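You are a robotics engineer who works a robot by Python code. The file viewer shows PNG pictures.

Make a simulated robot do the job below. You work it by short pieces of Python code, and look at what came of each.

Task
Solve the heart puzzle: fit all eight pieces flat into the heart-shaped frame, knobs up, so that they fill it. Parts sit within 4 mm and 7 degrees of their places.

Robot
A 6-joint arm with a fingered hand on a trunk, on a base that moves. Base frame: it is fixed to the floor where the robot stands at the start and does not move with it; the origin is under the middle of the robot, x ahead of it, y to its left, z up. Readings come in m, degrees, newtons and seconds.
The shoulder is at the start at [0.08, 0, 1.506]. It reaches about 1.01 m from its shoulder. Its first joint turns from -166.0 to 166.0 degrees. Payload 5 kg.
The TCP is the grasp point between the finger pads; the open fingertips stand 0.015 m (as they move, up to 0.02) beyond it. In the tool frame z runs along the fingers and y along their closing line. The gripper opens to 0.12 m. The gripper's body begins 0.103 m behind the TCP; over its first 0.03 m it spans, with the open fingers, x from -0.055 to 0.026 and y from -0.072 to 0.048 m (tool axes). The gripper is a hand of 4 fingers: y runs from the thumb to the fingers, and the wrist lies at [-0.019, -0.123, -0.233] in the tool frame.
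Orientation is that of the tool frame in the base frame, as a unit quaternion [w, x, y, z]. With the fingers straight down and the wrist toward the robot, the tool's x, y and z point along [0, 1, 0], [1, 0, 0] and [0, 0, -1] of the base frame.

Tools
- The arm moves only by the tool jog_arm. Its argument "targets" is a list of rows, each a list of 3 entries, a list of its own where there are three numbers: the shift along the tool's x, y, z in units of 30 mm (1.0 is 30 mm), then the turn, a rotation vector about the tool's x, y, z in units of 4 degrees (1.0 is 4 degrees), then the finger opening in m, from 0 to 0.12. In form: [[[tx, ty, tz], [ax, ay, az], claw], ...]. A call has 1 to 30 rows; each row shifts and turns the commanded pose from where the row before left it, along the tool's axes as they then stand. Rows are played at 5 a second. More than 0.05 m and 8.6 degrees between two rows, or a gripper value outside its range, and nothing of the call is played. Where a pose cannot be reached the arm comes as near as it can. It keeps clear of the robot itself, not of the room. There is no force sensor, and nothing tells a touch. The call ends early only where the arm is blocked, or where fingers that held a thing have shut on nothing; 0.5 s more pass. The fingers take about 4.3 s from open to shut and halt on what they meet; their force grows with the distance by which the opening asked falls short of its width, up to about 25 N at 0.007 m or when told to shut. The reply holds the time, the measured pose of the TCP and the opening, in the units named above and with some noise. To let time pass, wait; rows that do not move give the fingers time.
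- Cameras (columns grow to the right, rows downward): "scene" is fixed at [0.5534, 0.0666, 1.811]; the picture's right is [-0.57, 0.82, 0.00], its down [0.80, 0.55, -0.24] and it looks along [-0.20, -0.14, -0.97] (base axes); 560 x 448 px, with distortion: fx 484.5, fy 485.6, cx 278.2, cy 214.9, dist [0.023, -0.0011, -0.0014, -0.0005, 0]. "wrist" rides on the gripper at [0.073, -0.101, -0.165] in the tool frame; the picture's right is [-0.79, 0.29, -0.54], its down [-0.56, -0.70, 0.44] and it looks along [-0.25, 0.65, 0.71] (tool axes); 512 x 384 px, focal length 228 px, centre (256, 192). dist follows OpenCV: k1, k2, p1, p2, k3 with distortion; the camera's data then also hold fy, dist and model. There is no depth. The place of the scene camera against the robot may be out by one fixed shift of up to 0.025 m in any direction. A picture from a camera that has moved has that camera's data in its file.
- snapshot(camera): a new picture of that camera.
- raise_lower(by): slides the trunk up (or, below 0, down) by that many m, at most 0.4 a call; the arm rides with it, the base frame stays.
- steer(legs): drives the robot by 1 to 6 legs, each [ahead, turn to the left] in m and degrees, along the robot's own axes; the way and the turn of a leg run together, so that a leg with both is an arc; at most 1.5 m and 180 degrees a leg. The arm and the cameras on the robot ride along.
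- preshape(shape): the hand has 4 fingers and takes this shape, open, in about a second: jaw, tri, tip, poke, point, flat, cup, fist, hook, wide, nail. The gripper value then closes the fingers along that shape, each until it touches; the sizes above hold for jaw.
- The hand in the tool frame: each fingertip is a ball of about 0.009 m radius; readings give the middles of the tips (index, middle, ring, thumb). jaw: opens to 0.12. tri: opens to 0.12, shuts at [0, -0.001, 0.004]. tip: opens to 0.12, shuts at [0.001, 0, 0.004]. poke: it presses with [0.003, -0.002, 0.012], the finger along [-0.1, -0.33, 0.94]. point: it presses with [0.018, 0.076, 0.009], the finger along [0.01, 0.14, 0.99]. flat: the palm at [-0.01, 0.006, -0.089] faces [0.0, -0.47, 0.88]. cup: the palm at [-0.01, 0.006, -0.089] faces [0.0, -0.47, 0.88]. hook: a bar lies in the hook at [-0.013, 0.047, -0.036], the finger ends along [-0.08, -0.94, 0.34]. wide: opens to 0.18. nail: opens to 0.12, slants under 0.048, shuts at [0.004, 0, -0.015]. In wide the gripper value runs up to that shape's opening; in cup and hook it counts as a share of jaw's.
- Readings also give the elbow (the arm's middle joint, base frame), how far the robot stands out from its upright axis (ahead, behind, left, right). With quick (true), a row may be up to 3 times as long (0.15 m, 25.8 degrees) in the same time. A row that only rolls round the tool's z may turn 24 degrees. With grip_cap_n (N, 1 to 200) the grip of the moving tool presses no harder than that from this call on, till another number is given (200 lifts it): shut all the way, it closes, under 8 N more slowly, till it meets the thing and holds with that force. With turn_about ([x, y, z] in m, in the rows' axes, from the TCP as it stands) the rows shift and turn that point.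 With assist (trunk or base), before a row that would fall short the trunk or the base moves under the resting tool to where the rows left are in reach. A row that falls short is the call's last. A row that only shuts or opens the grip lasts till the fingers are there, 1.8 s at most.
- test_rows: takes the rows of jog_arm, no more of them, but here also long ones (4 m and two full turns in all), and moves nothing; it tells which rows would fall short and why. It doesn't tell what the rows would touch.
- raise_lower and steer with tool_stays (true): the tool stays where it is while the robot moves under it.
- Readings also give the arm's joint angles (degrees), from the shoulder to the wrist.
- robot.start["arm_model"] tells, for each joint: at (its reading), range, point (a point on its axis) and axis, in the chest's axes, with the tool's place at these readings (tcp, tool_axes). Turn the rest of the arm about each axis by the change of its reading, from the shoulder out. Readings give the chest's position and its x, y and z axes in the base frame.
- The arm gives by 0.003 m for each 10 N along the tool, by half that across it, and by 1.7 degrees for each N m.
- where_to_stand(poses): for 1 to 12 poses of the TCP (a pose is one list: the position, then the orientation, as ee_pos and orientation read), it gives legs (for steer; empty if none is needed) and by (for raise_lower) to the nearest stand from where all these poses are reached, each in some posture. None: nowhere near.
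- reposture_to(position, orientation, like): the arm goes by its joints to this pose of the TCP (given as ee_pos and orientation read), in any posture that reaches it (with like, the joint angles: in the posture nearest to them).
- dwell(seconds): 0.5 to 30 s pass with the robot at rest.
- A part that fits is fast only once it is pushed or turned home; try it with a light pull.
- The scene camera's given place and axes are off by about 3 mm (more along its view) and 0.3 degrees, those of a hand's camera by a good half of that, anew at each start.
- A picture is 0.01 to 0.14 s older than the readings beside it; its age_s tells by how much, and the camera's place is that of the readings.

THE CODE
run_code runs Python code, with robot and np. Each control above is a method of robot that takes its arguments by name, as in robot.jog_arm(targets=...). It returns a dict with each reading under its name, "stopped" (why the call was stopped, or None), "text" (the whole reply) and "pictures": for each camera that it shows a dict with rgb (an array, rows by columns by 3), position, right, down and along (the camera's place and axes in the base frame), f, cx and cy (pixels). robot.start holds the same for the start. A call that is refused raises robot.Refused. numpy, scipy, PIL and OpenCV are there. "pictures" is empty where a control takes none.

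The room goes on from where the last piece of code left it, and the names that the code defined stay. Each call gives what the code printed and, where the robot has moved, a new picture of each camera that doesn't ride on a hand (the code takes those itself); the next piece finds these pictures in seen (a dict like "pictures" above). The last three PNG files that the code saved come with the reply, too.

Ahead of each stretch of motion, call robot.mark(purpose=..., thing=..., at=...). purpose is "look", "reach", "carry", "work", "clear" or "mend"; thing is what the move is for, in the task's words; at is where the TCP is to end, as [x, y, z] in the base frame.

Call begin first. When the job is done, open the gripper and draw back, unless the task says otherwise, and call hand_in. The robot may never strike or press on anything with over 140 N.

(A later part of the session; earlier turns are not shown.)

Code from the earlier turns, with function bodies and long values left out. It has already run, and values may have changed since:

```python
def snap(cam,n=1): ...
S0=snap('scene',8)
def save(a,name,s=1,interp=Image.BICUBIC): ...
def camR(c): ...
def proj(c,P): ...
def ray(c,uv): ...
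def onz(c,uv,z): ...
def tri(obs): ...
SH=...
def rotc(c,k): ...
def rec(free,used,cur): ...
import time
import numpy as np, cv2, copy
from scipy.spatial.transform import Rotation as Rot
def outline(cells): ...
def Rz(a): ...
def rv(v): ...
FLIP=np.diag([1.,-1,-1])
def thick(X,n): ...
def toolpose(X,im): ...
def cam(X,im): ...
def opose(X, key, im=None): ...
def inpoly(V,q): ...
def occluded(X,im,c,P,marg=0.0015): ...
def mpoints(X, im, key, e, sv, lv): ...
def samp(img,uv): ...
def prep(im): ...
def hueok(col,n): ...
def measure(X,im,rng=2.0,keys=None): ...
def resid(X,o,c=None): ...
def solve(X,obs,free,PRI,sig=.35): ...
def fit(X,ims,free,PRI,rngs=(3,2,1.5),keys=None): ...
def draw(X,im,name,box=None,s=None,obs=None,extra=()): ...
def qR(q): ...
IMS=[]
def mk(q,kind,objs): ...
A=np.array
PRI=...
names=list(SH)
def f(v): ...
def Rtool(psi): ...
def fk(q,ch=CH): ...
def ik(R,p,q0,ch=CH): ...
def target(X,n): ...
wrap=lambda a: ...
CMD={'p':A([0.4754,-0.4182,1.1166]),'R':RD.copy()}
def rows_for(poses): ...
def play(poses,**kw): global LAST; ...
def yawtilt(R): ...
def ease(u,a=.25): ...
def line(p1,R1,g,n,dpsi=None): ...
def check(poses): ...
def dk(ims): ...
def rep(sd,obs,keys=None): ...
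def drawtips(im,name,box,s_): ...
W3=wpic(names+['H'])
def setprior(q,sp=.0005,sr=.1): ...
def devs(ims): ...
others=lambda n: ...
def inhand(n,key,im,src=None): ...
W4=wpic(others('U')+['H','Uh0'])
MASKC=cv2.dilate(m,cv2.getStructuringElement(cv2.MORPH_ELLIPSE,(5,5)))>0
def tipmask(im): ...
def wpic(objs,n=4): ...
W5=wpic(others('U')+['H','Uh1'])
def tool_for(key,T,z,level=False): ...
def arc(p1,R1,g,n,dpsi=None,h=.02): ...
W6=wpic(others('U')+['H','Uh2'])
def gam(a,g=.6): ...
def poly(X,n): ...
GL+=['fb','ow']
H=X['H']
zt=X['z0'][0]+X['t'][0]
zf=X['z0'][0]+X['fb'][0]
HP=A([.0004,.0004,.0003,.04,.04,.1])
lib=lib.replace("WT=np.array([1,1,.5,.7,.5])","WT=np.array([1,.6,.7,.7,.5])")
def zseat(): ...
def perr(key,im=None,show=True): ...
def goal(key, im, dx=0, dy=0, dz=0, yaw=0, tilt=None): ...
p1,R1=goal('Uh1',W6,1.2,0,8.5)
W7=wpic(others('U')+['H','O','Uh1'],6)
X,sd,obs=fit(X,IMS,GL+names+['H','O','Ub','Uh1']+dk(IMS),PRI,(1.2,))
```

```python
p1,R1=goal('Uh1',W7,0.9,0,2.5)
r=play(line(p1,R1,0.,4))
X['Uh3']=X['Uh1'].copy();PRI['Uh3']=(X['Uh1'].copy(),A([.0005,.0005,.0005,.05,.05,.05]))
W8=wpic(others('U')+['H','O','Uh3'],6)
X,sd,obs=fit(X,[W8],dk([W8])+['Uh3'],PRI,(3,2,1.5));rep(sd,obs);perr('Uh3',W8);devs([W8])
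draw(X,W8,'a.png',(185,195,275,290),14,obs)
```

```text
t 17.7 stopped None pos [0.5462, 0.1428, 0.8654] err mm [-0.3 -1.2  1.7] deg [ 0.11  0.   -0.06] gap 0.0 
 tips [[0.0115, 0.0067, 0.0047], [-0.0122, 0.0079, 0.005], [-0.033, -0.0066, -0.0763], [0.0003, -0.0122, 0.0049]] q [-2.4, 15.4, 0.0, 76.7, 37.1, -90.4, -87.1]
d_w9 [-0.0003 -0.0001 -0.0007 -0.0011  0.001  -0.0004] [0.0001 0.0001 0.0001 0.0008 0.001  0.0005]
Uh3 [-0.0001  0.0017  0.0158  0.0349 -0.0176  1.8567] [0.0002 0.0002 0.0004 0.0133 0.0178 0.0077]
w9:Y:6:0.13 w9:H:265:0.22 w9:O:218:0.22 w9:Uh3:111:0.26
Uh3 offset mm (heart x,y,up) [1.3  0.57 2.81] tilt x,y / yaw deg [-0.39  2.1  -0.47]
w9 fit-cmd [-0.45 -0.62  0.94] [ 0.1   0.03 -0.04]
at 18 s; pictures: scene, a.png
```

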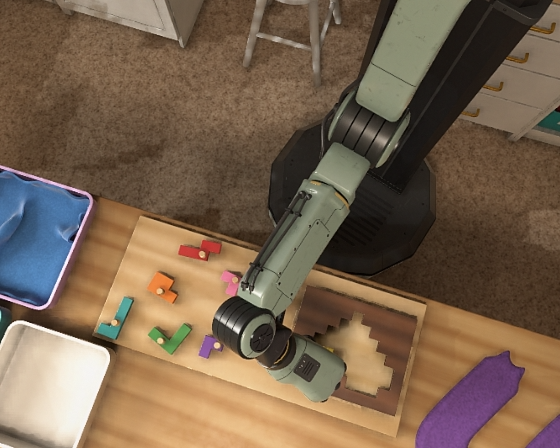

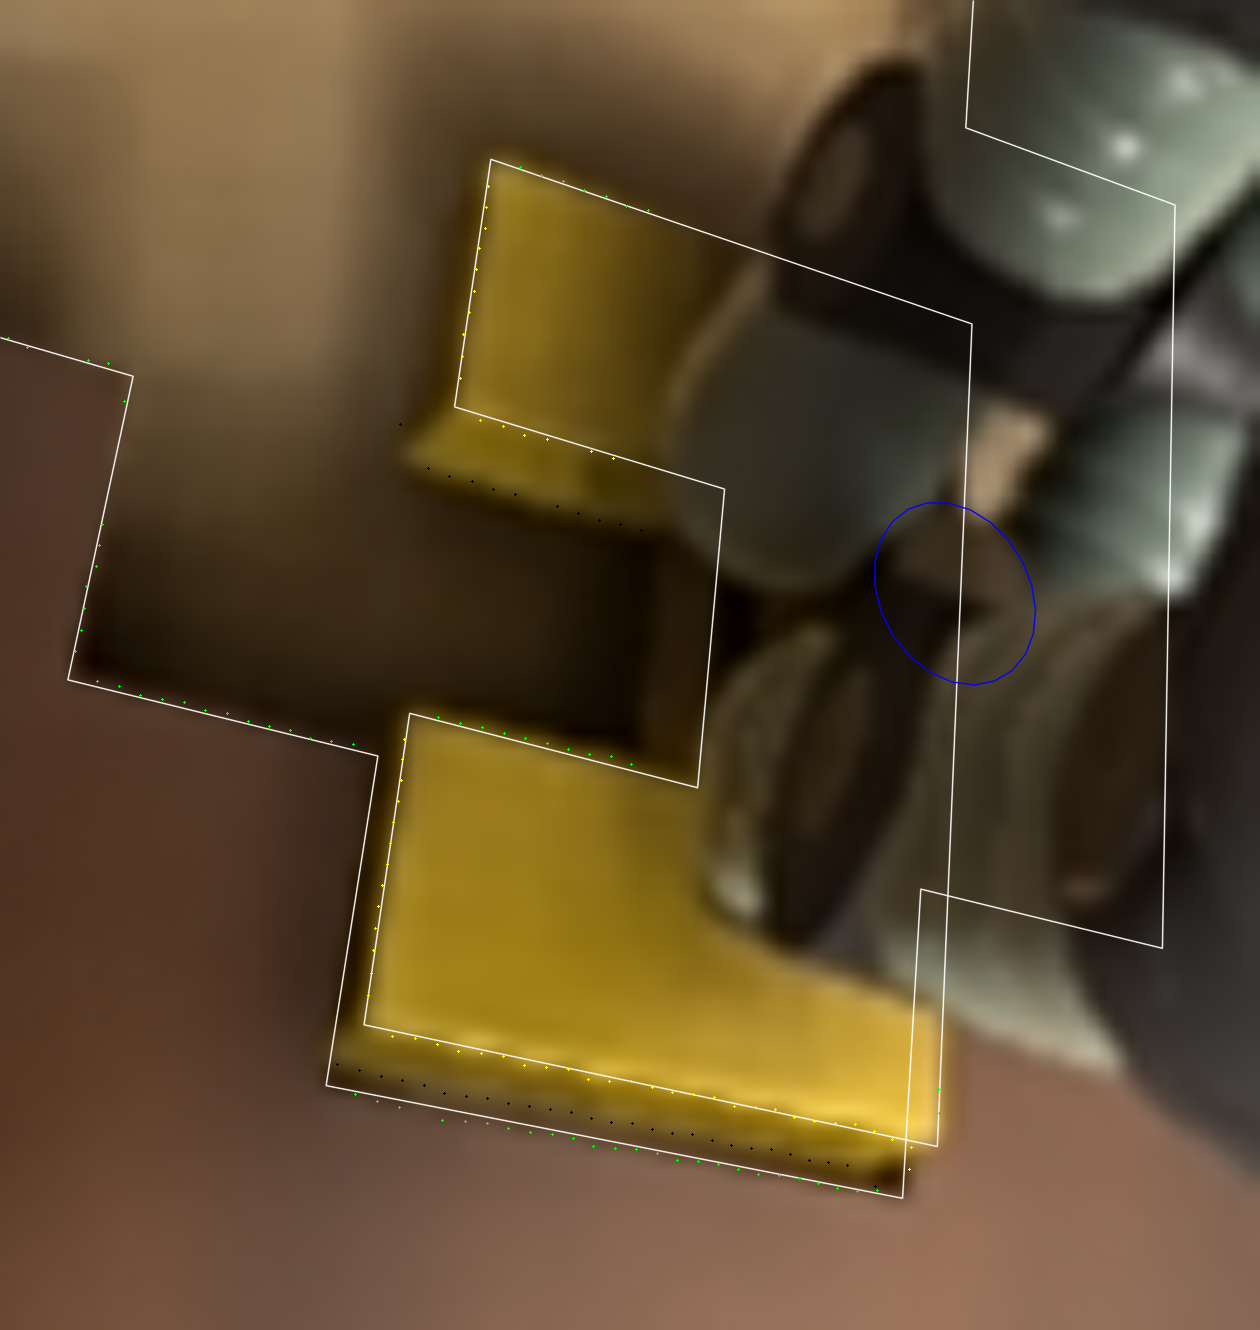

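```python
p1,R1=goal('Uh3',W8,-0.2,0.15,-0.3)
r=play(line(p1,R1,0.,3))
X['Up0']=target(X,'U')
W9=wpic(others('U')+['H','O','Up0'],6)
X,sd,obs=fit(X,[W9],dk([W9])+['Up0'],PRI,(3,2,1.5));rep(sd,obs);perr('Up0',W9);perr('Uh3',W9);devs([W9])
draw(X,W9,'a.png',(185,195,275,290),14,obs)
# how much of each piece the hand camera would see, by pick heading
def vis(n,psi):
    Y=dict(X);M=FLIP@Rtool(psi).T@Rz(X[n][2]);key=n+'hv';Y[key]=np.r_[0,.0015,.0159,0,0,np.arctan2(M[1,0],M[0,0])]
    R,p=opose(Y,key,W9);g=np.linspace(-.45,.45,7);P=A([[(x+a)*.02,(y+b)*.02,0] for x,y in SH[n] for a in g for b in g])@R.T+p
    u=proj(cam(Y,W9),P).astype(int);return 1-MASKC[u[:,1],u[:,0]].mean()
ps=list(range(-120,136,15));print('  ',*[f'{p:4d}' for p in ps])
for n in others('U'): print(n,'',*[f'{vis(n,p)*100:4.0f}' for p in ps])
```

```text
t 18.5 stopped None pos [0.5475, 0.1416, 0.8628] err mm [ 0.1 -1.1  2.2] deg [ 0.11  0.   -0.18] gap 0.0 
 tips [[0.0115, 0.0067, 0.0047], [-0.0122, 0.0079, 0.005], [-0.0326, -0.0064, -0.0754], [0.0003, -0.0122, 0.0049]] q [-2.3, 15.8, 0.0, 75.8, 37.1, -90.4, -87.8]
d_w10 [-0.0014 -0.0009  0.0012 -0.0009  0.0015 -0.0006] [0.0001 0.0001 0.0001 0.0008 0.001  0.0005]
Up0 [0.547  0.145  5.0068] [0.0002 0.0002 0.0065]
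w10:Y:9:0.06 w10:H:262:0.21 w10:O:223:0.20 w10:Up0:101:0.36
Up0 offset mm (heart x,y,up) [ 1.67 -0.19  0.  ] tilt x,y / yaw deg [ 0.    0.   -0.34]
Uh3 offset mm (heart x,y,up) [0.04 0.04 0.9 ] tilt x,y / yaw deg [-0.39  2.04 -0.01]
w10 fit-cmd [-0.41 -0.38  2.15] [ 0.15  0.06 -0.05]
   -120 -105  -90  -75  -60  -45  -30  -15    0   15   30   45   60   75   90  105  120  135
N    28   20    9    9   13   17   19   23   25   30   32   42   54   62   62   60   54   48
P     7    7    9   13   15   19   22   27   36   40   42   42   42   43   47   47   46   44
F    25   27   32   39   40   40   38   38   38   37   33   30   27   25   22   22   17   17
Y    44   45   47   47   47   44   40   28   27   27   27   23   20   18   17   16   22   27
L    38   37   33   27   21   24   29   27   27   31   33   36   38   39   43   47   48   48
V     9   16   36   47   52   55   57   58   57   53   51   47   46   42   41   37   30   23
W    27   21   21   22   20   19   20   23   27   31   33   37   41   43   46   49   45   42
at 18 s; pictures: scene, a.png
```

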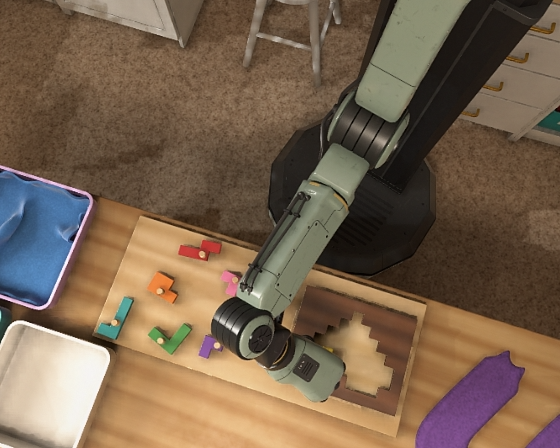

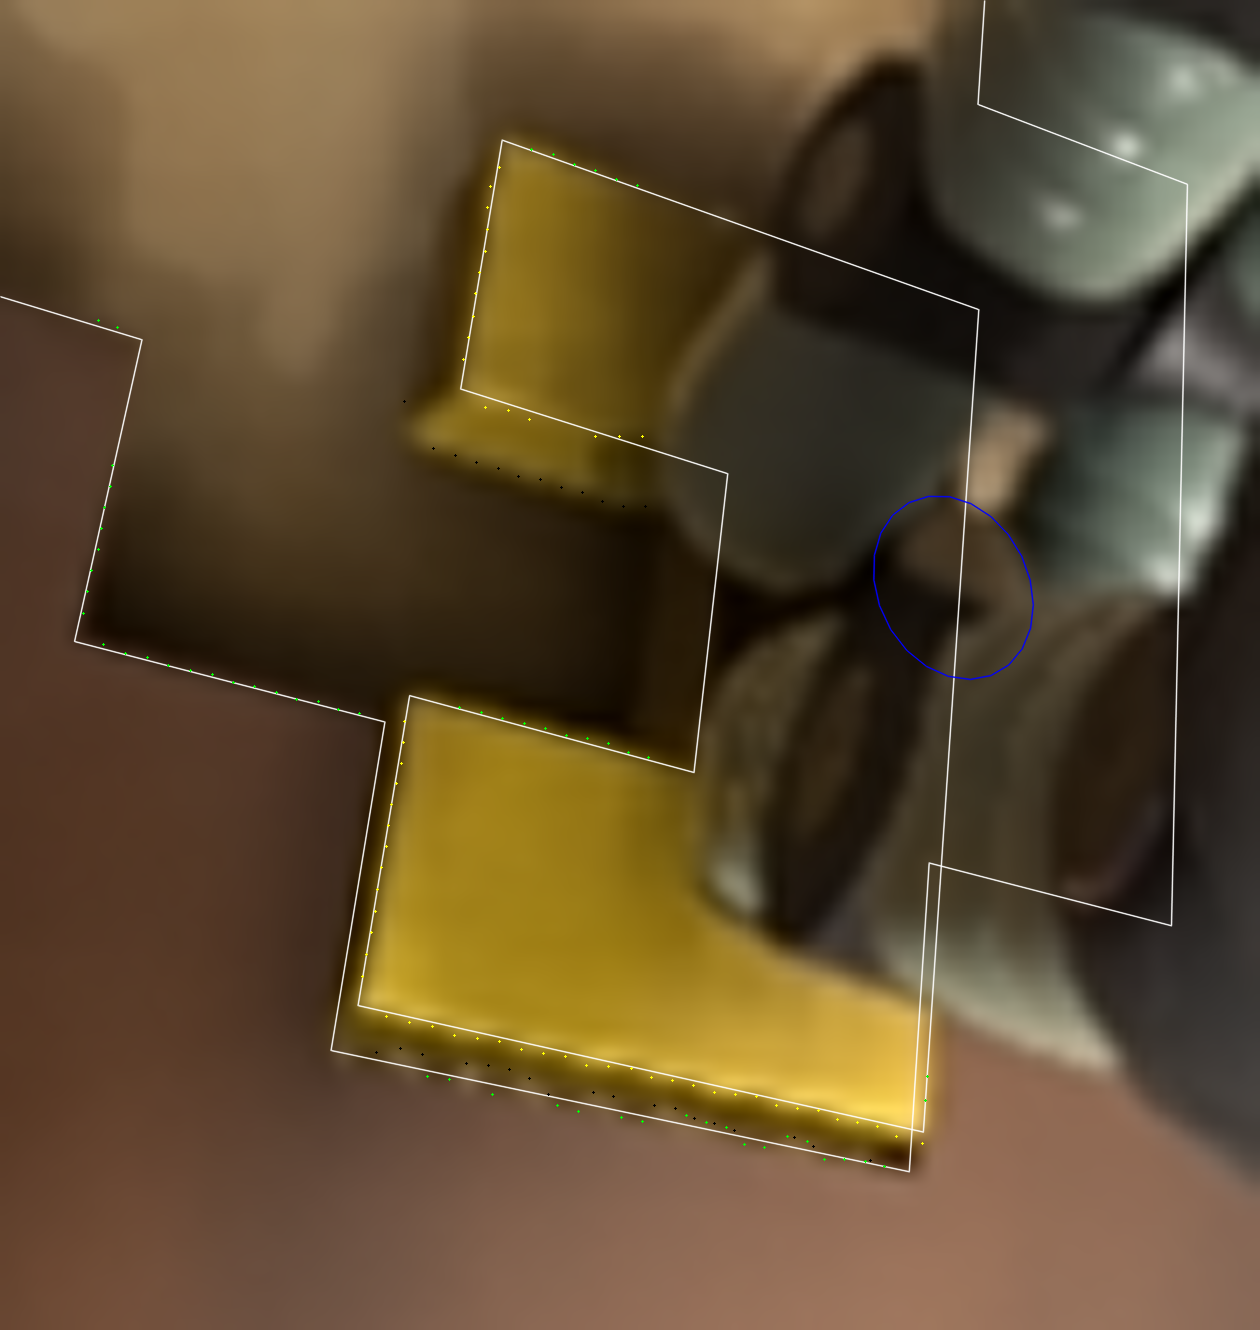

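```python
RH=Rz(X['H'][2])
p0=CMD['p'];R1=CMD['R']
r=play([(p0+[0,0,.0012],R1,0.),(p0+RH@[-.0006,0,.0014],R1,0.)])
X['Uh4']=X['Uh1'].copy();PRI['Uh4']=(X['Uh1'].copy(),A([.0005,.0005,.0005,.05,.05,.05]));X['Up1']=X['Up0'].copy()
W10=wpic(others('U')+['H','O','Uh4'],6)
X,sd,obs=fit(X,[W10],dk([W10])+['Uh4'],PRI,(3,2,1.5));rep(sd,obs);perr('Uh4',W10);devs([W10])
draw(X,W10,'a.png',(185,195,275,290),14,obs)
W10['objs'][-1]='Up1';X,sd,obs=fit(X,[W10],dk([W10])+['Up1'],PRI,(3,2,1.5));rep(sd,obs);perr('Up1',W10)
```

```text
t 19.1 stopped None pos [0.5473, 0.1426, 0.8636] err mm [-0.2  0.4  1.6] deg [ 0.11  0.   -0.18] gap 0.0 
 tips [[0.0128, 0.0085, 0.0051], [-0.0123, 0.009, 0.0048], [-0.0326, -0.0064, -0.0754], [0.0003, -0.0111, 0.003]] q [-2.1, 15.7, 0.0, 76.0, 37.1, -90.5, -88.0]
d_w11 [-0.0012  0.0001  0.0002  0.0013  0.0021 -0.0003] [0.0001 0.0001 0.0001 0.0008 0.001  0.0005]
Uh4 [0.     0.002  0.0157 0.0282 0.0147 1.8406] [0.0002 0.0002 0.0004 0.0148 0.0188 0.0085]
w11:Y:11:0.07 w11:H:242:0.15 w11:O:213:0.20 w11:Uh4:85:0.26
Uh4 offset mm (heart x,y,up) [-0.72  0.84  1.33] tilt x,y / yaw deg [ 1.24  1.19 -0.92]
w11 fit-cmd [-0.43 -1.23  1.04] [ 0.13  0.03 -0.04]
d_w11 [-0.0012  0.0001  0.0002  0.0013  0.0021 -0.0002] [0.0001 0.0001 0.0001 0.0008 0.001  0.0005]
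Up1 [0.5474 0.1437 5.0011] [0.0002 0.0002 0.0068]
w11:Y:11:0.07 w11:H:243:0.15 w11:O:213:0.20 w11:Up1:85:0.30
Up1 offset mm (heart x,y,up) [ 0.28 -0.13  0.  ] tilt x,y / yaw deg [ 0.    0.   -0.67]
at 19 s; pictures: scene, a.png
```

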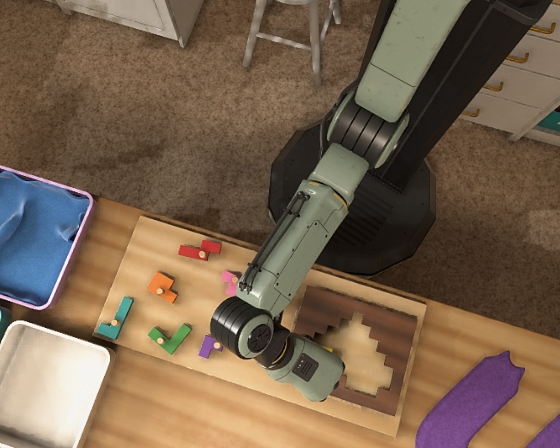

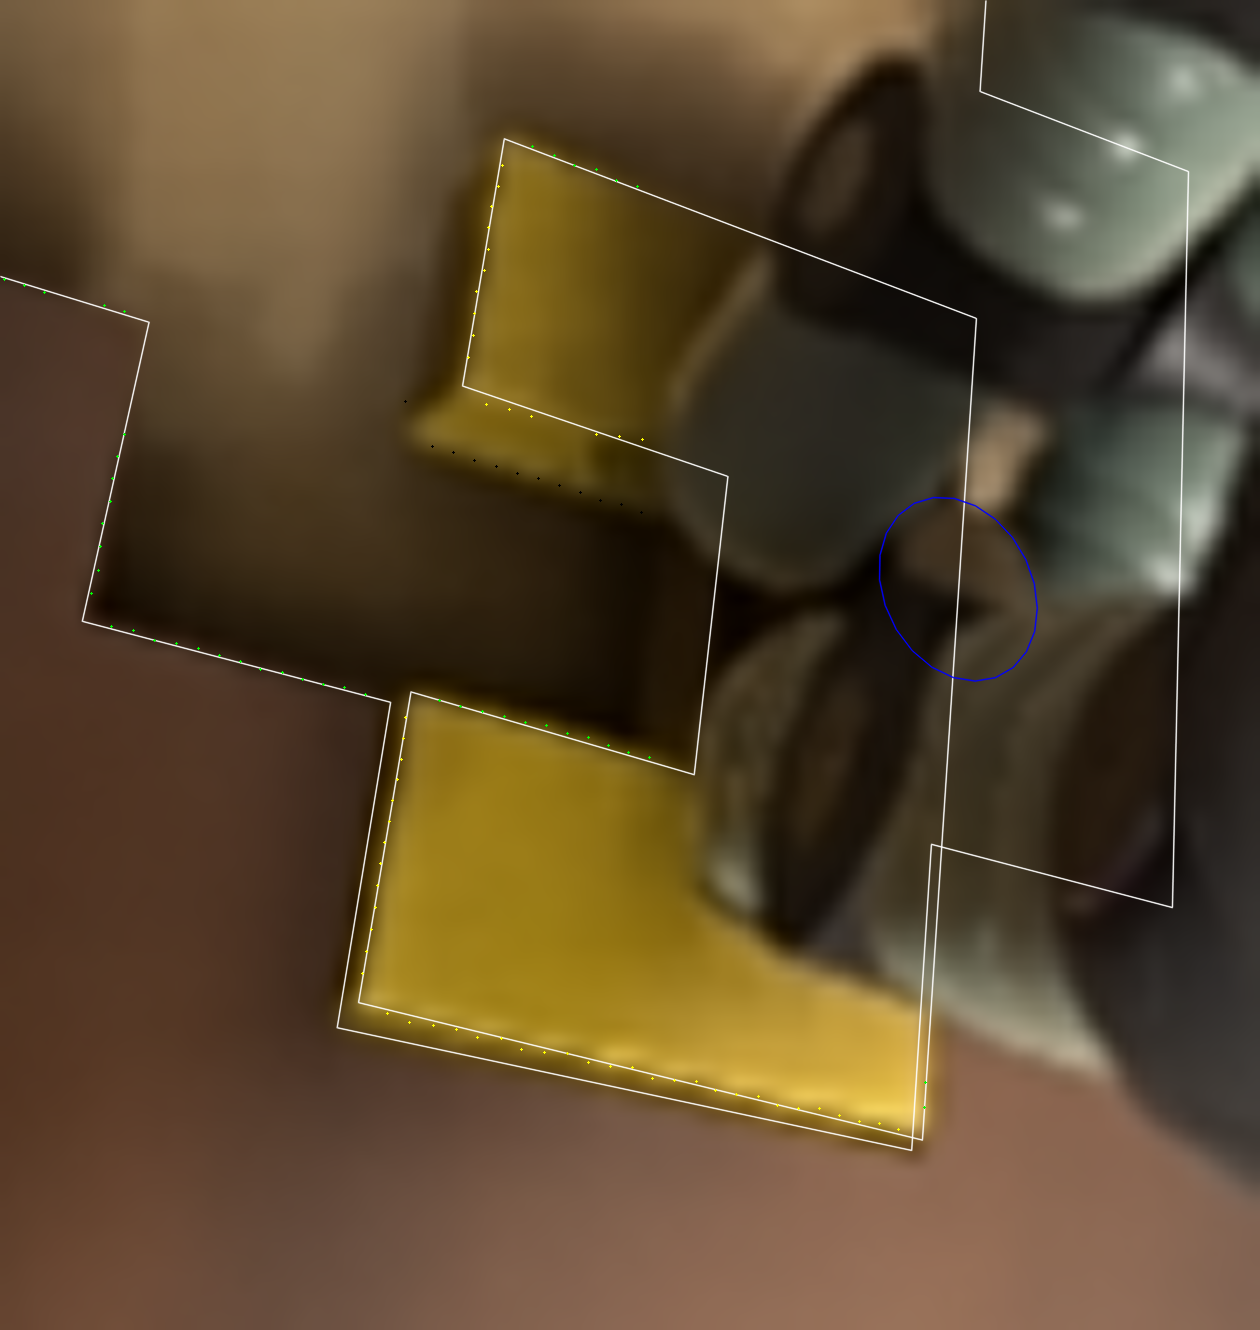

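```python
def tool_ray(uv,im):
    c=cam(X,im);R,p=toolpose(X,im);return R.T@(c['position']-p),R.T@ray(c,uv)[0]
for nm,uv,im,x in [('idx ball',(570,272),W3,.0113),('idx DIP hub',(605,62),W3,.020),('idx ball closed',(522,378),W4,.0113),('idx DIP hub closed',(565,178),W4,.020),('thumb hub',(520,705),W3,.009),('thumb hub closed',(548,600),W4,.009)]:
    o,d=tool_ray(A(uv)/10+190,im);print(nm,(o+d*(x-o[0])/d[0])*1e3)
o,d=tool_ray(A([795,548])/3,W6);print('PIP hub',(o+d*(.021-o[0])/d[0])*1e3)
def reach(xy,psi,z):
    q=A([0,0,100,0,-60,0.])
    for a in np.linspace(0,psi,12): q,e=ik(Rtool(a),np.r_[xy,z],q)
    return q.round(0),round(e,4)
for n,a,b in [('P',75,-4),('V',-25,-4),('L',-25,158),('L',-88,95),('W',45,136),('F',75,-98),('Y',-43,152),('Y',70,-95),('N',66,152)]:
    print(n,a,reach(X[n][:2],a,.857),b,reach(target(X,n)[:2],b,.86),reach(target(X,n)[:2],b,.90))
```

```text
idx ball [11.3    19.1373  4.6037]
idx DIP hub [20.     33.3113 -6.6312]
idx ball closed [11.3     7.1931  5.815 ]
idx DIP hub closed [20.     17.4087 -9.0989]
thumb hub [  9.     -30.1089 -14.6246]
thumb hub closed [  9.     -20.4844 -12.6574]
PIP hub [ 21.      33.7668 -31.5716]
P 75 (array([  29.,   35.,   43.,   36.,  -89., -108.]), np.float64(0.0)) -4 (array([-39.,   2.,  93., -26., -69.,  47.]), np.float64(0.0)) (array([-39.,   2., 100., -25., -75.,  44.]), np.float64(0.0))
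V -25 (array([  9.,  16.,  75., -12., -56.,  20.]), np.float64(0.0)) -4 (array([-24.,   1.,  94., -18., -63.,  31.]), np.float64(0.0)) (array([-24.,   2., 101., -17., -69.,  29.]), np.float64(0.0))
L -25 (array([ 18.,  23.,  65.,  -5., -51.,   9.]), np.float64(0.0)) 158 (array([ -21.,   32.,   50.,   26., -109., -135.]), np.float64(0.0)) (array([ -21.,   31.,   58.,   27., -115., -131.]), np.float64(0.0053))
L -88 (array([  7.,  39.,  37., -38., -73.,  91.]), np.float64(0.0)) 95 (array([-14.,  12.,  81.,  37., -87., -81.]), np.float64(0.0)) (array([-14.,  12.,  88.,  37., -92., -77.]), np.float64(0.0))
W 45 (array([ 14.,  16.,  75.,  33., -73., -64.]), np.float64(0.0)) 136 (array([ -15.,   15.,   76.,   33., -109., -115.]), np.float64(0.0)) (array([ -15.,   15.,   83.,   35., -115., -111.]), np.float64(0.0003))
F 75 (array([ 24.,  11.,  82.,  37., -98., -96.]), np.float64(0.0)) -98 (array([ -33.,   18.,   72.,  -30., -114.,  125.]), np.float64(0.0)) (array([ -33.,   17.,   78.,  -31., -115.,  121.]), np.float64(0.0225))
Y -43 (array([-13.,  -7., 103., -31., -75.,  59.]), np.float64(0.0)) 152 (array([ -18.,   34.,   46.,   27., -106., -133.]), np.float64(0.0)) (array([ -18.,   32.,   56.,   28., -113., -129.]), np.float64(0.0))
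Y 70 (array([ 17.,   5.,  89.,  37., -91., -85.]), np.float64(0.0)) -95 (array([ -38.,   27.,   58.,  -28., -110.,  129.]), np.float64(0.0)) (array([ -38.,   26.,   65.,  -29., -115.,  126.]), np.float64(0.0083))
N 66 (array([ 34.,  14.,  78.,  37., -97., -97.]), np.float64(0.0)) 152 (array([ -16.,   22.,   66.,   27., -114., -131.]), np.float64(0.0)) (array([ -16.,   23.,   69.,   28., -115., -128.]), np.float64(0.0271))
at 19 s; pictures: none, as the robot has not moved
```

```python
def transit(p1,R1,g,dpsi,zc,g0=None,pre=(),lift=(.004,.013,.024)):
    p0=CMD['p'];dist=np.linalg.norm((p1-p0)[:2]);n=int(np.ceil(max(abs(dpsi)/8.3,dist/.04,5)/.8));a0,t0=yawtilt(CMD['R']);a1,t1=yawtilt(R1);d=dpsi+wrap(a1-a0-dpsi)
    P=list(pre)+[(p0+[0,0,h],CMD['R'],g if g0 is None else g0) for h in lift];n=min(n,30-len(P));z1=p0[2]+lift[-1]
    for i in range(1,n+1):
        w=float(ease(i/n,.2 if abs(d)/n/.8<8.5 else 1-abs(d)/n/8.5));u=min(i/4,1);v=min((n-i)/4,1)
        z=zc+(z1-zc)*(1-u)**2+(p1[2]-zc)*(1-v*v*(3-2*v))
        P.append((np.r_[(p0+(p1-p0)*w)[:2],z],Rtool(a0+d*w)@rv(t0+(t1-t0)*w),g))
    return P
STATE={n:n for n in names}
def objs(): return list(STATE.values())+['H','O']
KOFF=A([0,.0015,.0159])
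def ztop(): return X['z0'][0]+X['t'][0]
def grasp_pose(n,psi): R=Rtool(psi);return np.r_[X[STATE[n]][:2],ztop()]-R@KOFF,R
def release_and_reach(done,n,psi,name):
    robot.mark(purpose='clear',thing=f'{COL[done]} puzzle piece',at=[float(x) for x in CMD['p']])
    play([(CMD['p'],CMD['R'],.012)])
    key=done+'p';X[key]=target(X,done);STATE[done]=key
    q=wpic(objs(),6);quick(q,[key]);perr(key);draw(X,q,'c.png',(170,170,290,310),8)
    pg,R1=grasp_pose(n,psi);robot.mark(purpose='reach',thing=f'{name} puzzle piece (its knob)',at=[float(x) for x in pg])
    P=transit(pg+[0,0,.024],R1,.024,psi-yawtilt(CMD['R'])[0],CMD['p'][2]+.036,g0=.012)
    t=robot.test_rows(targets=rows_for(P))['text'];assert t.startswith('every row'),t
    play(P);return wpic(objs(),6)
def quick(q,keys,rngs=(3,2,1.5,1.2)):
    global X,obs,sd
    X,sd,obs=fit(X,[q],dk([q])+list(keys),PRI,rngs);rep(sd,obs);devs([q])
COL=dict(U='yellow',N='red',P='orange',F='pink',Y='blue',L='teal',V='green',W='purple')
IMS_USE=[q for q in IMS if q is not W8 and q is not W9 and q is not W10]
q=release_and_reach('U','V',-25,'green');IMS_USE+=IMS[-2:]
quick(q,['V']);draw(X,q,'a.png',s=3,obs=obs)
```

```text
t 20.6 stopped None pos [0.5469, 0.1424, 0.8633] err mm [-0.6  0.2  1.3] deg [ 0.11  0.   -0.18] gap 0.0121 
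 tips [[0.011, 0.0161, 0.005], [-0.0129, 0.0161, 0.0052], [-0.0331, -0.0076, -0.0659], [-0.0001, -0.0158, 0.0038]] q [-2.1, 15.7, 0.0, 76.0, 37.1, -90.5, -87.9]
d_w12 [-0.0012  0.0001  0.0004  0.0011  0.0015 -0.0004] [0.0001 0.0001 0.0002 0.0008 0.0011 0.0005]
Up [0.5473 0.1438 5.0072] [0.0002 0.0002 0.0075]
w12:Up:75:0.38 w12:Y:11:0.09 w12:H:240:0.19 w12:O:213:0.19
w12 fit-cmd [-0.82 -1.47  0.9 ] [ 0.08  0.01 -0.04]
Up offset mm (heart x,y,up) [ 0.44 -0.03  0.  ] tilt x,y / yaw deg [ 0.    0.   -0.32]
t 25.3 stopped None pos [0.6778, -0.1112, 0.8828] err mm [-1.1 -1.7  1.7] deg [ 0.1   0.06 -0.07] gap 0.023 
 tips [[0.0113, 0.0207, 0.0045], [-0.0114, 0.0208, 0.0049], [-0.0331, -0.0076, -0.0659], [-0.0003, -0.0219, 0.0044]] q [9.0, 15.1, 0.0, 80.1, -11.1, -59.9, 18.6]
d_w13 [-0.0009 -0.0002  0.0009  0.0009  0.     -0.0048] [0.0001 0.0001 0.0002 0.0014 0.0016 0.0012]
V [ 0.6802 -0.1109  1.4993] [0.0002 0.0002 0.0055]
w13:P:44:0.23 w13:V:100:0.31 w13:W:201:0.42
w13 fit-cmd [-0.94 -1.55  1.43] [ 0.13  0.06 -0.34]
at 25 s; pictures: scene, c.png, a.png
```

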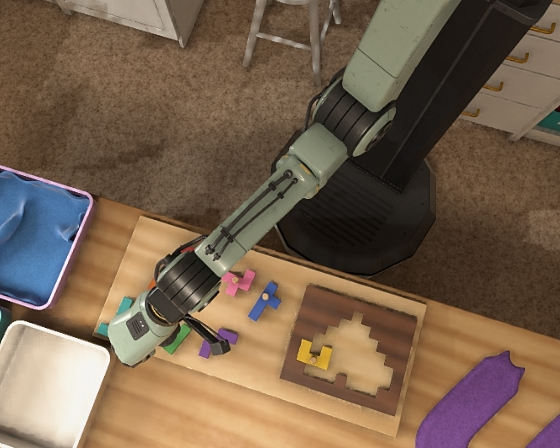

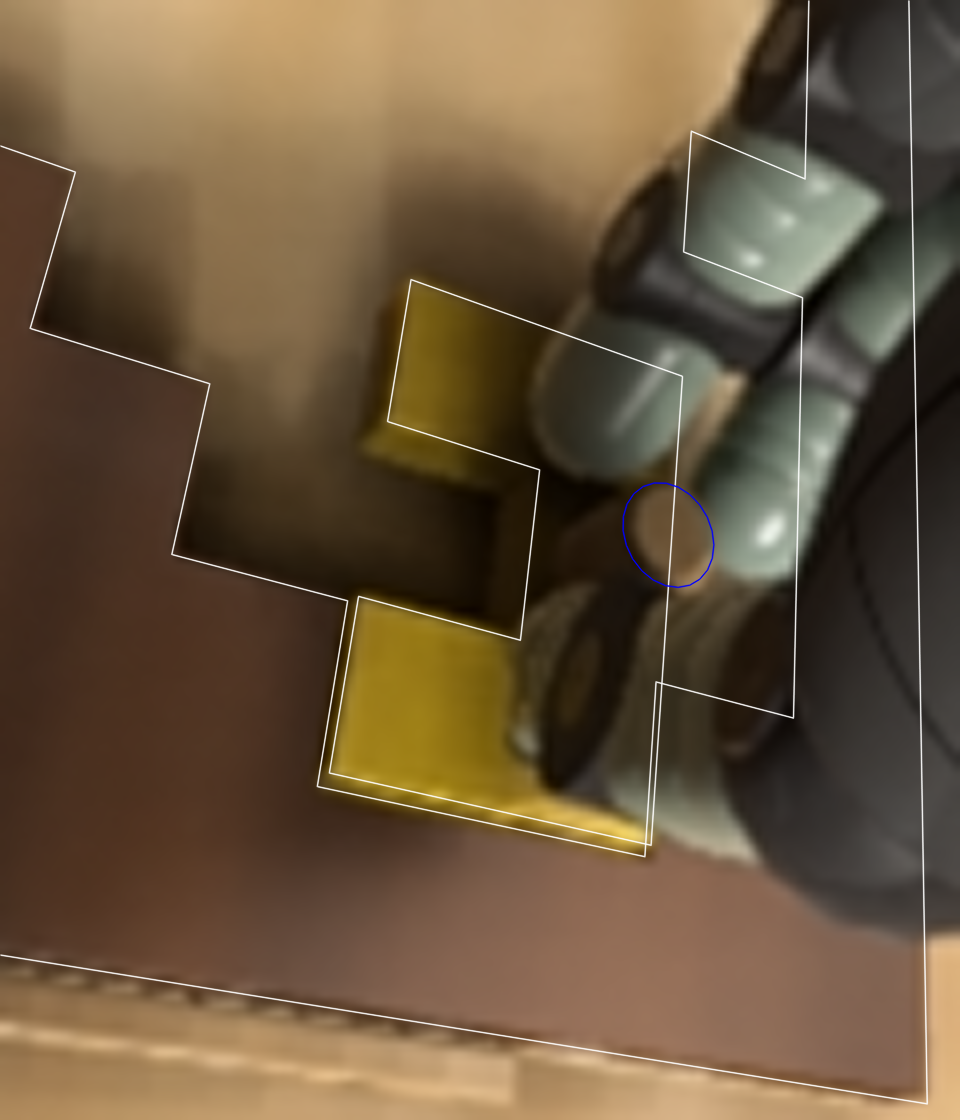

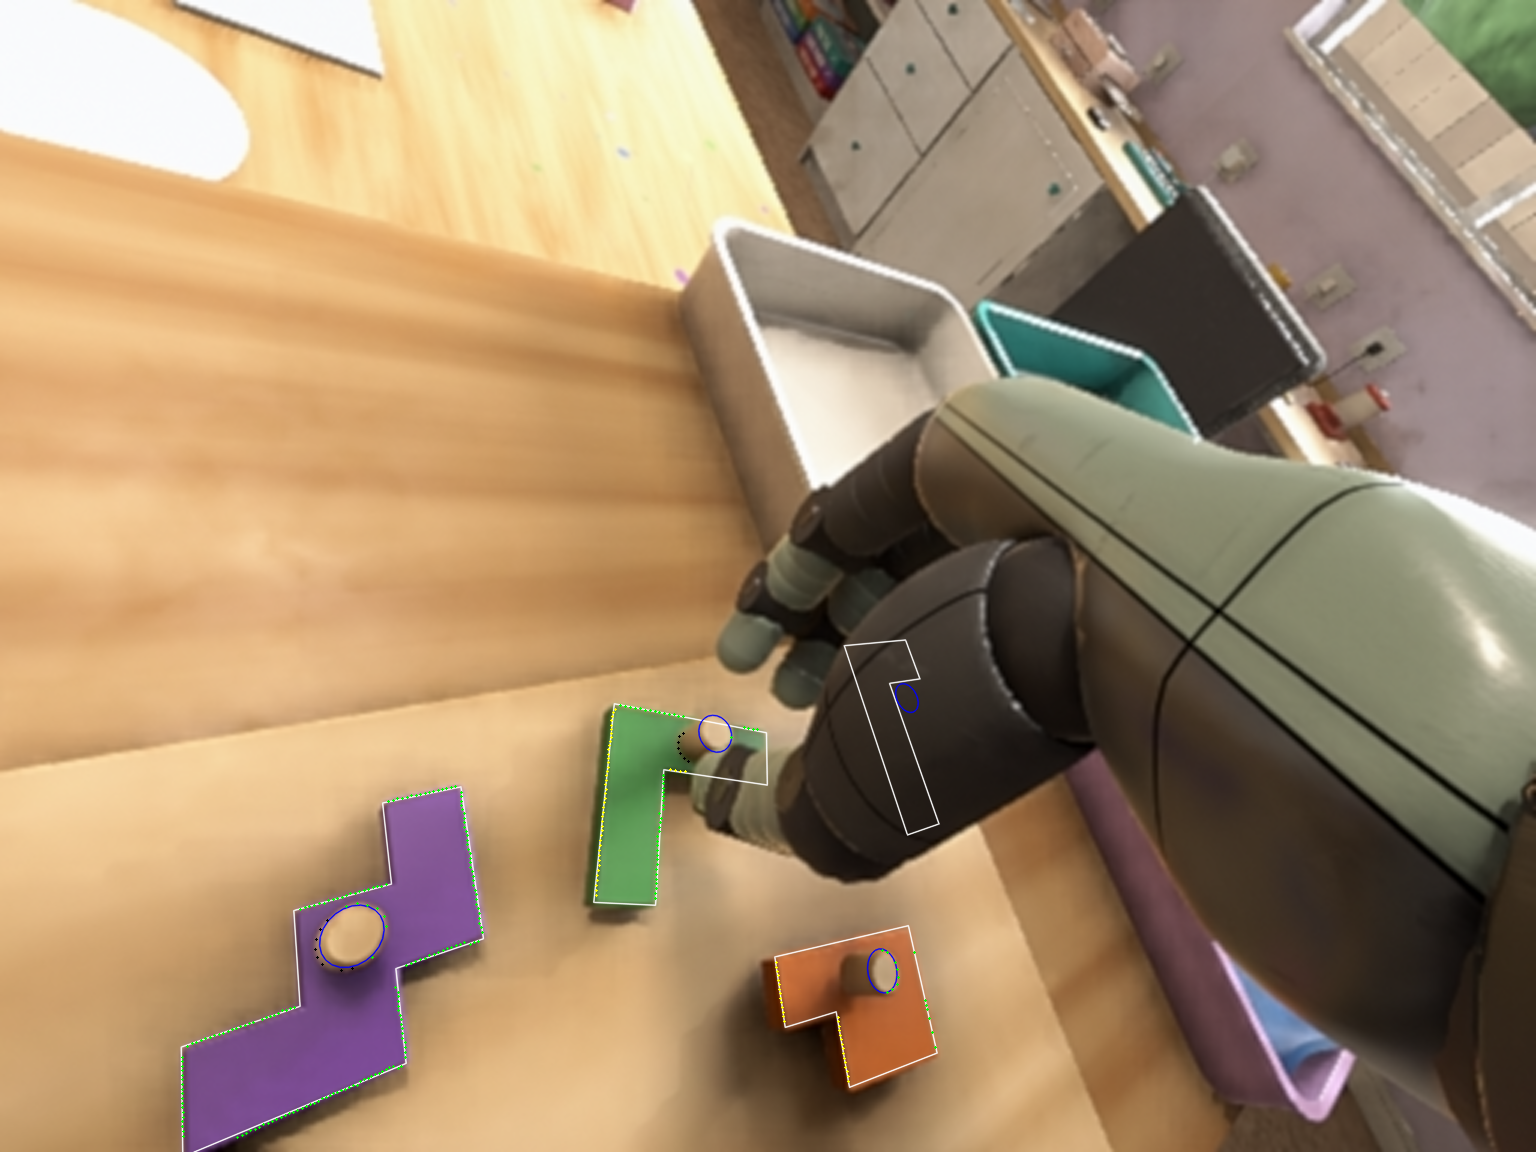

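```python
def spic(use):
    q=mk(snap('scene',6),'scene',objs());q['use']=use;q['w']=.5;IMS_USE.append(q);return q
def glob(rngs=(1.5,1.2),show=('z0','fb','t','tf','g','gf','wc','wi')):
    global X,obs,sd
    keys=sorted({k for q in IMS_USE for k in q['objs']})
    X,sd,obs=fit(X,IMS_USE,GL+keys+dk(IMS_USE),PRI,rngs)
    print({k:(X[k]*1e3).round(2).tolist() for k in show})
    for n,k in STATE.items():
        if k.endswith('p'): perr(k)
qV=q
sq=spic(['Up','H','O','F','Y']);t0=time.time();glob();print(time.time()-t0)
rep(sd,[o for o in obs if o['im'] is qV or o['im'] is sq],['V','W','H','O','b_wrist']);devs(IMS_USE)
draw(X,sq,'a.png',(285,305,405,405),10,obs)
```

```text
{'z0': [832.84], 'fb': [5.44], 't': [8.41], 'tf': [6.07], 'g': [0.5], 'gf': [-0.13], 'wc': [-0.46, -1.65, 1.03, 0.08, -2.18, 0.28], 'wi': [3.12, 0.57, 5.46, -2.57]}
Up offset mm (heart x,y,up) [0.11 0.15 0.  ] tilt x,y / yaw deg [ 0.    0.   -0.42]
3.2796475887298584
V [ 0.6806 -0.1103  1.5053] [0.0003 0.0004 0.0043]
W [ 0.627  -0.0179  1.8523] [0.0003 0.0003 0.0026]
H [0.4343 0.1713 1.8708] [0.0004 0.0004 0.0016]
O [0.4918 0.189  1.8695] [0.0004 0.0004 0.0015]
b_wrist [ 0.0446 -0.0094  0.0296  0.0002 -0.0097  0.0042  0.0701  0.0415] [0.0569 0.0595 0.0784 0.0921 0.0855 0.0896 0.08   0.0869]
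w13:P:51:0.23 w13:V:102:0.35 w13:W:202:0.35 s14:Up:73:0.32 s14:H:118:0.28 s14:O:250:0.25 s14:F:50:0.24 s14:Y:74:0.28
w1 fit-cmd [ 0.14 -0.41  0.18] [-0.04  0.01  0.02]
w2 fit-cmd [0.01 0.07 0.29] [0.21 0.11 0.12]
w3 fit-cmd [ 0.07 -0.76  0.28] [ 0.03 -0.18 -0.01]
w4 fit-cmd [ 0.04 -0.31  1.01] [ 0.11 -0.12  0.13]
w5 fit-cmd [ 0.24 -0.76  0.99] [ 0.07 -0.09  0.09]
w6 fit-cmd [-0.02 -0.31  2.05] [ 0.05 -0.05  0.11]
w7 fit-cmd [ 0.6  -0.52  0.29] [-0.06  0.32  0.09]
w8 fit-cmd [ 0.42 -0.64  0.77] [ 0.16 -0.15  0.18]
w12 fit-cmd [-0.58 -1.24  0.95] [ 0.09  0.   -0.06]
w13 fit-cmd [-0.38 -1.19  1.23] [ 0.12  0.08 -0.06]
at 25 s; pictures: a.png
```

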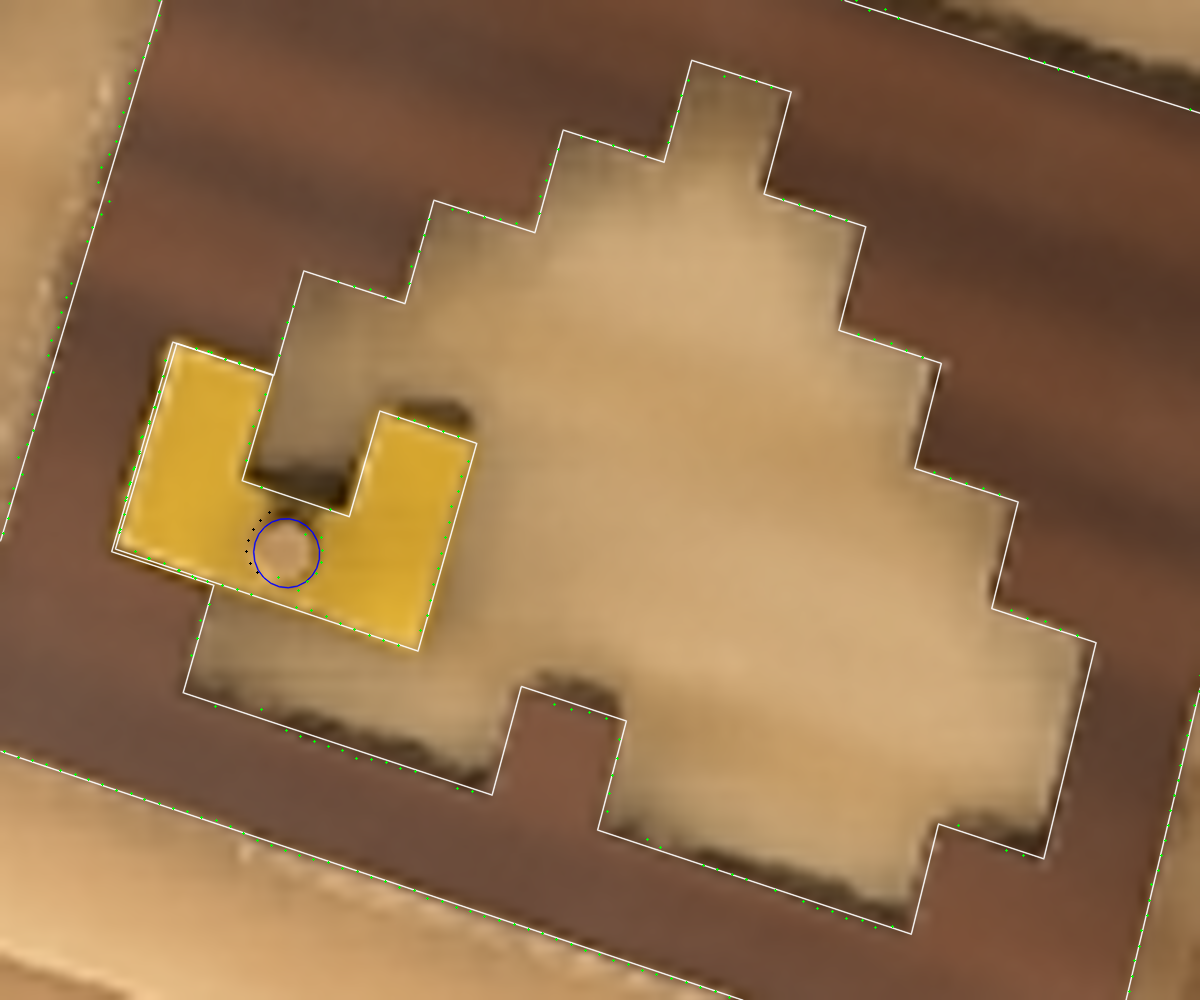

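```python
def grasp(n,psi,q):
    global KOFF
    KOFF=X['Uh1'][:3].copy();pg,R1=grasp_pose(n,psi);off=toolpose(X,q)[1]-CMD['p'];off[2]=(off[2]+.0012)/2+.0002
    P=line(pg-off,R1,.02,4);play(P+[(P[-1][0],R1,.02),(P[-1][0],R1,0.)],grip_cap_n=6)
    X[n+'b']=X[n].copy();STATE[n]=n+'b';q=wpic(objs(),6);IMS_USE.append(q);quick(q,[n+'b'])
    print('moved on closing',((X[n+'b']-X[n])*[1e3,1e3,57.3]).round(2));inhand(n,n+'h',q,n+'b');print('in hand',X[n+'h'],'U was',X['Uh1'])
    draw(X,q,'a.png',(160,160,320,330),8,obs);return q
qg=grasp('V',-25,qV)
```

```text
t 28.2 stopped None pos [0.6785, -0.1091, 0.8583] err mm [-1.2 -0.8  2.6] deg [0.   0.   0.09] gap 0.0012 
 tips [[0.0116, 0.0052, 0.0054], [-0.0111, 0.0093, 0.005], [-0.0334, -0.0076, -0.072], [-0.0005, -0.0135, 0.003]] q [8.8, 15.4, 0.0, 75.5, -11.7, -55.7, 19.8]
d_w15 [-0.0001 -0.0004  0.0001  0.0014 -0.0026  0.0011] [0.0001 0.0001 0.0002 0.0011 0.0016 0.0008]
Vb [ 0.6803 -0.1103  1.4941] [0.0003 0.0002 0.0065]
w15:P:62:0.22 w15:L:6:0.60 w15:Vb:73:0.40 w15:W:178:0.33
w15 fit-cmd [-0.22 -0.41  2.03] [0.04 0.05 0.08]
moved on closing [-0.31 -0.03 -0.64]
in hand [-0.0011  0.0015  0.0165  0.      0.      0.3582] U was [-0.0001  0.0015  0.0159  0.0213 -0.0123  1.8602]
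at 28 s; pictures: scene, a.png
```

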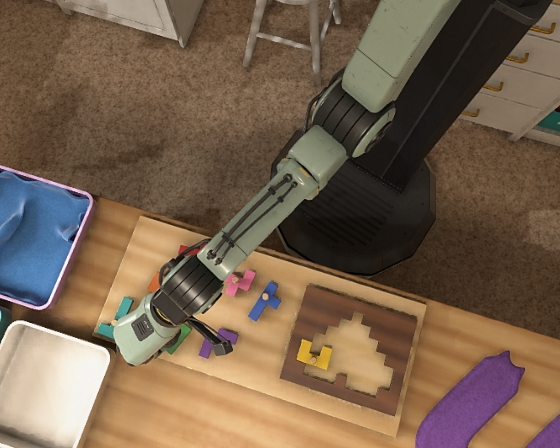

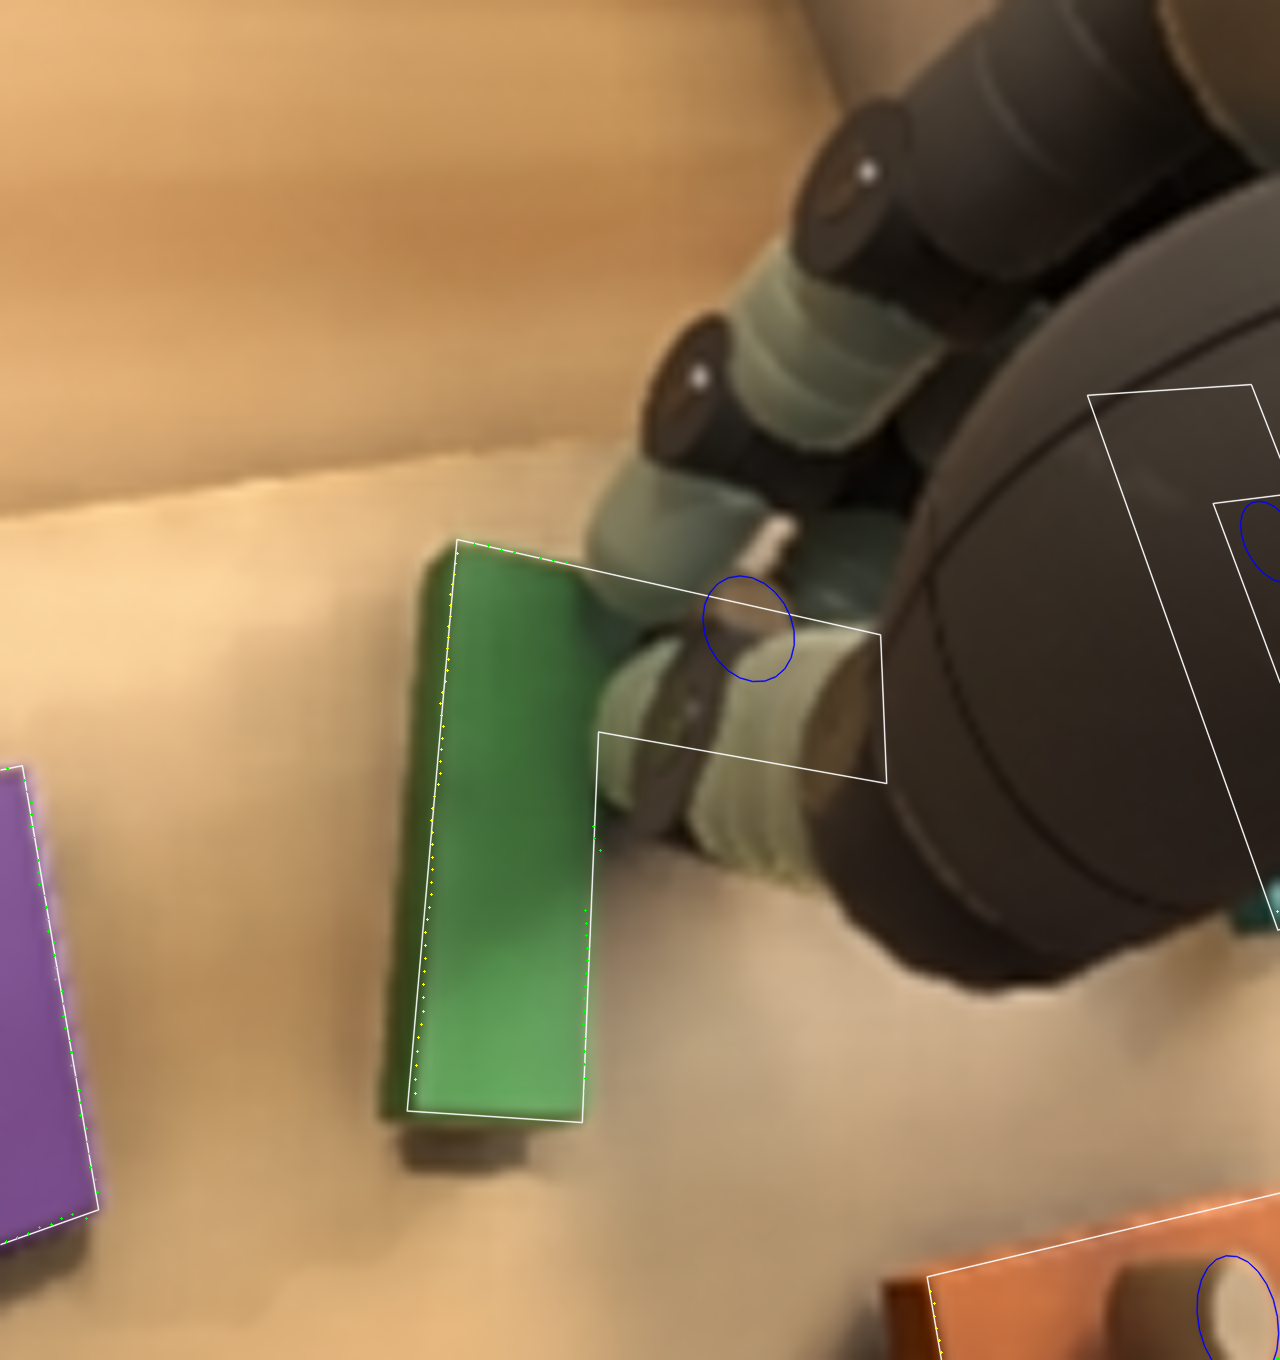

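```python
CNT=[0]
def held(n,sdv=(.0005,.0005,.0003,.03,.03,.05),src=None,box=(165,170,305,320)):
    CNT[0]+=1;key=f'{n}h{CNT[0]}_';X[key]=X[STATE[n] if 'h' in STATE[n][1:] else n+'h'].copy();PRI[key]=(X[src or n+'h'].copy(),A(sdv));STATE[n]=key
    q=wpic(objs(),8);quick(q,[key],(4,3,2,1.5,1.2));perr(key,q)
    q2=dict(q);q2['rgb']=gam(q['rgb'],.7);draw(X,q2,'a.png',box,9,[dict(o,im=q2) for o in obs]);return q
def carry(n,dpsi,dz=.013,dxy=(0,0)):
    T=target(X,n);pe,R1=tool_for(n+'h',T,zseat());robot.mark(purpose='carry',thing=f'{COL[n]} puzzle piece',at=[float(x) for x in pe])
    P=transit(pe+Rz(X['H'][2])@[dxy[0],dxy[1],dz]+[0,.0007,-.0007],R1,0.,dpsi,pe[2]+.036,lift=(.004,.014,.027))
    t=robot.test_rows(targets=rows_for(P))['text'];assert t.startswith('every row'),t
    play(P);q=held(n);draw(X,q,'b.png',s=3,obs=obs);IMS_USE.append(q);return q
q=carry('V',21)
```

```text
t 31.2 stopped None pos [0.5595, 0.1692, 0.8762] err mm [ 0.2 -1.2  0.7] deg [ 0.    0.   -0.23] gap 0.0 
 tips [[0.0122, 0.0067, 0.0047], [-0.0111, 0.0093, 0.005], [-0.0335, -0.0053, -0.0786], [0.001, -0.0119, 0.0034]] q [-24.0, 1.1, 0.0, 97.0, -17.8, -65.4, 30.3]
d_w16 [-0.001   0.001  -0.0001 -0.0005  0.0026 -0.0006] [0.0001 0.0001 0.0001 0.0006 0.0013 0.0005]
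Vh1_ [-0.0009  0.0016  0.0165 -0.0036 -0.003   0.332 ] [0.0002 0.0003 0.0003 0.0288 0.0194 0.0134]
w16:Up:53:0.33 w16:F:44:0.30 w16:Y:56:0.30 w16:Vh1_:67:0.24 w16:H:323:0.56 w16:O:306:0.18
w16 fit-cmd [-0.94  0.31  0.74] [-0.04  0.14 -0.14]
Vh1_ offset mm (heart x,y,up) [ 1.29  0.43 13.07] tilt x,y / yaw deg [ 0.01  0.23 -1.65]
at 31 s; pictures: scene, a.png, b.png
```

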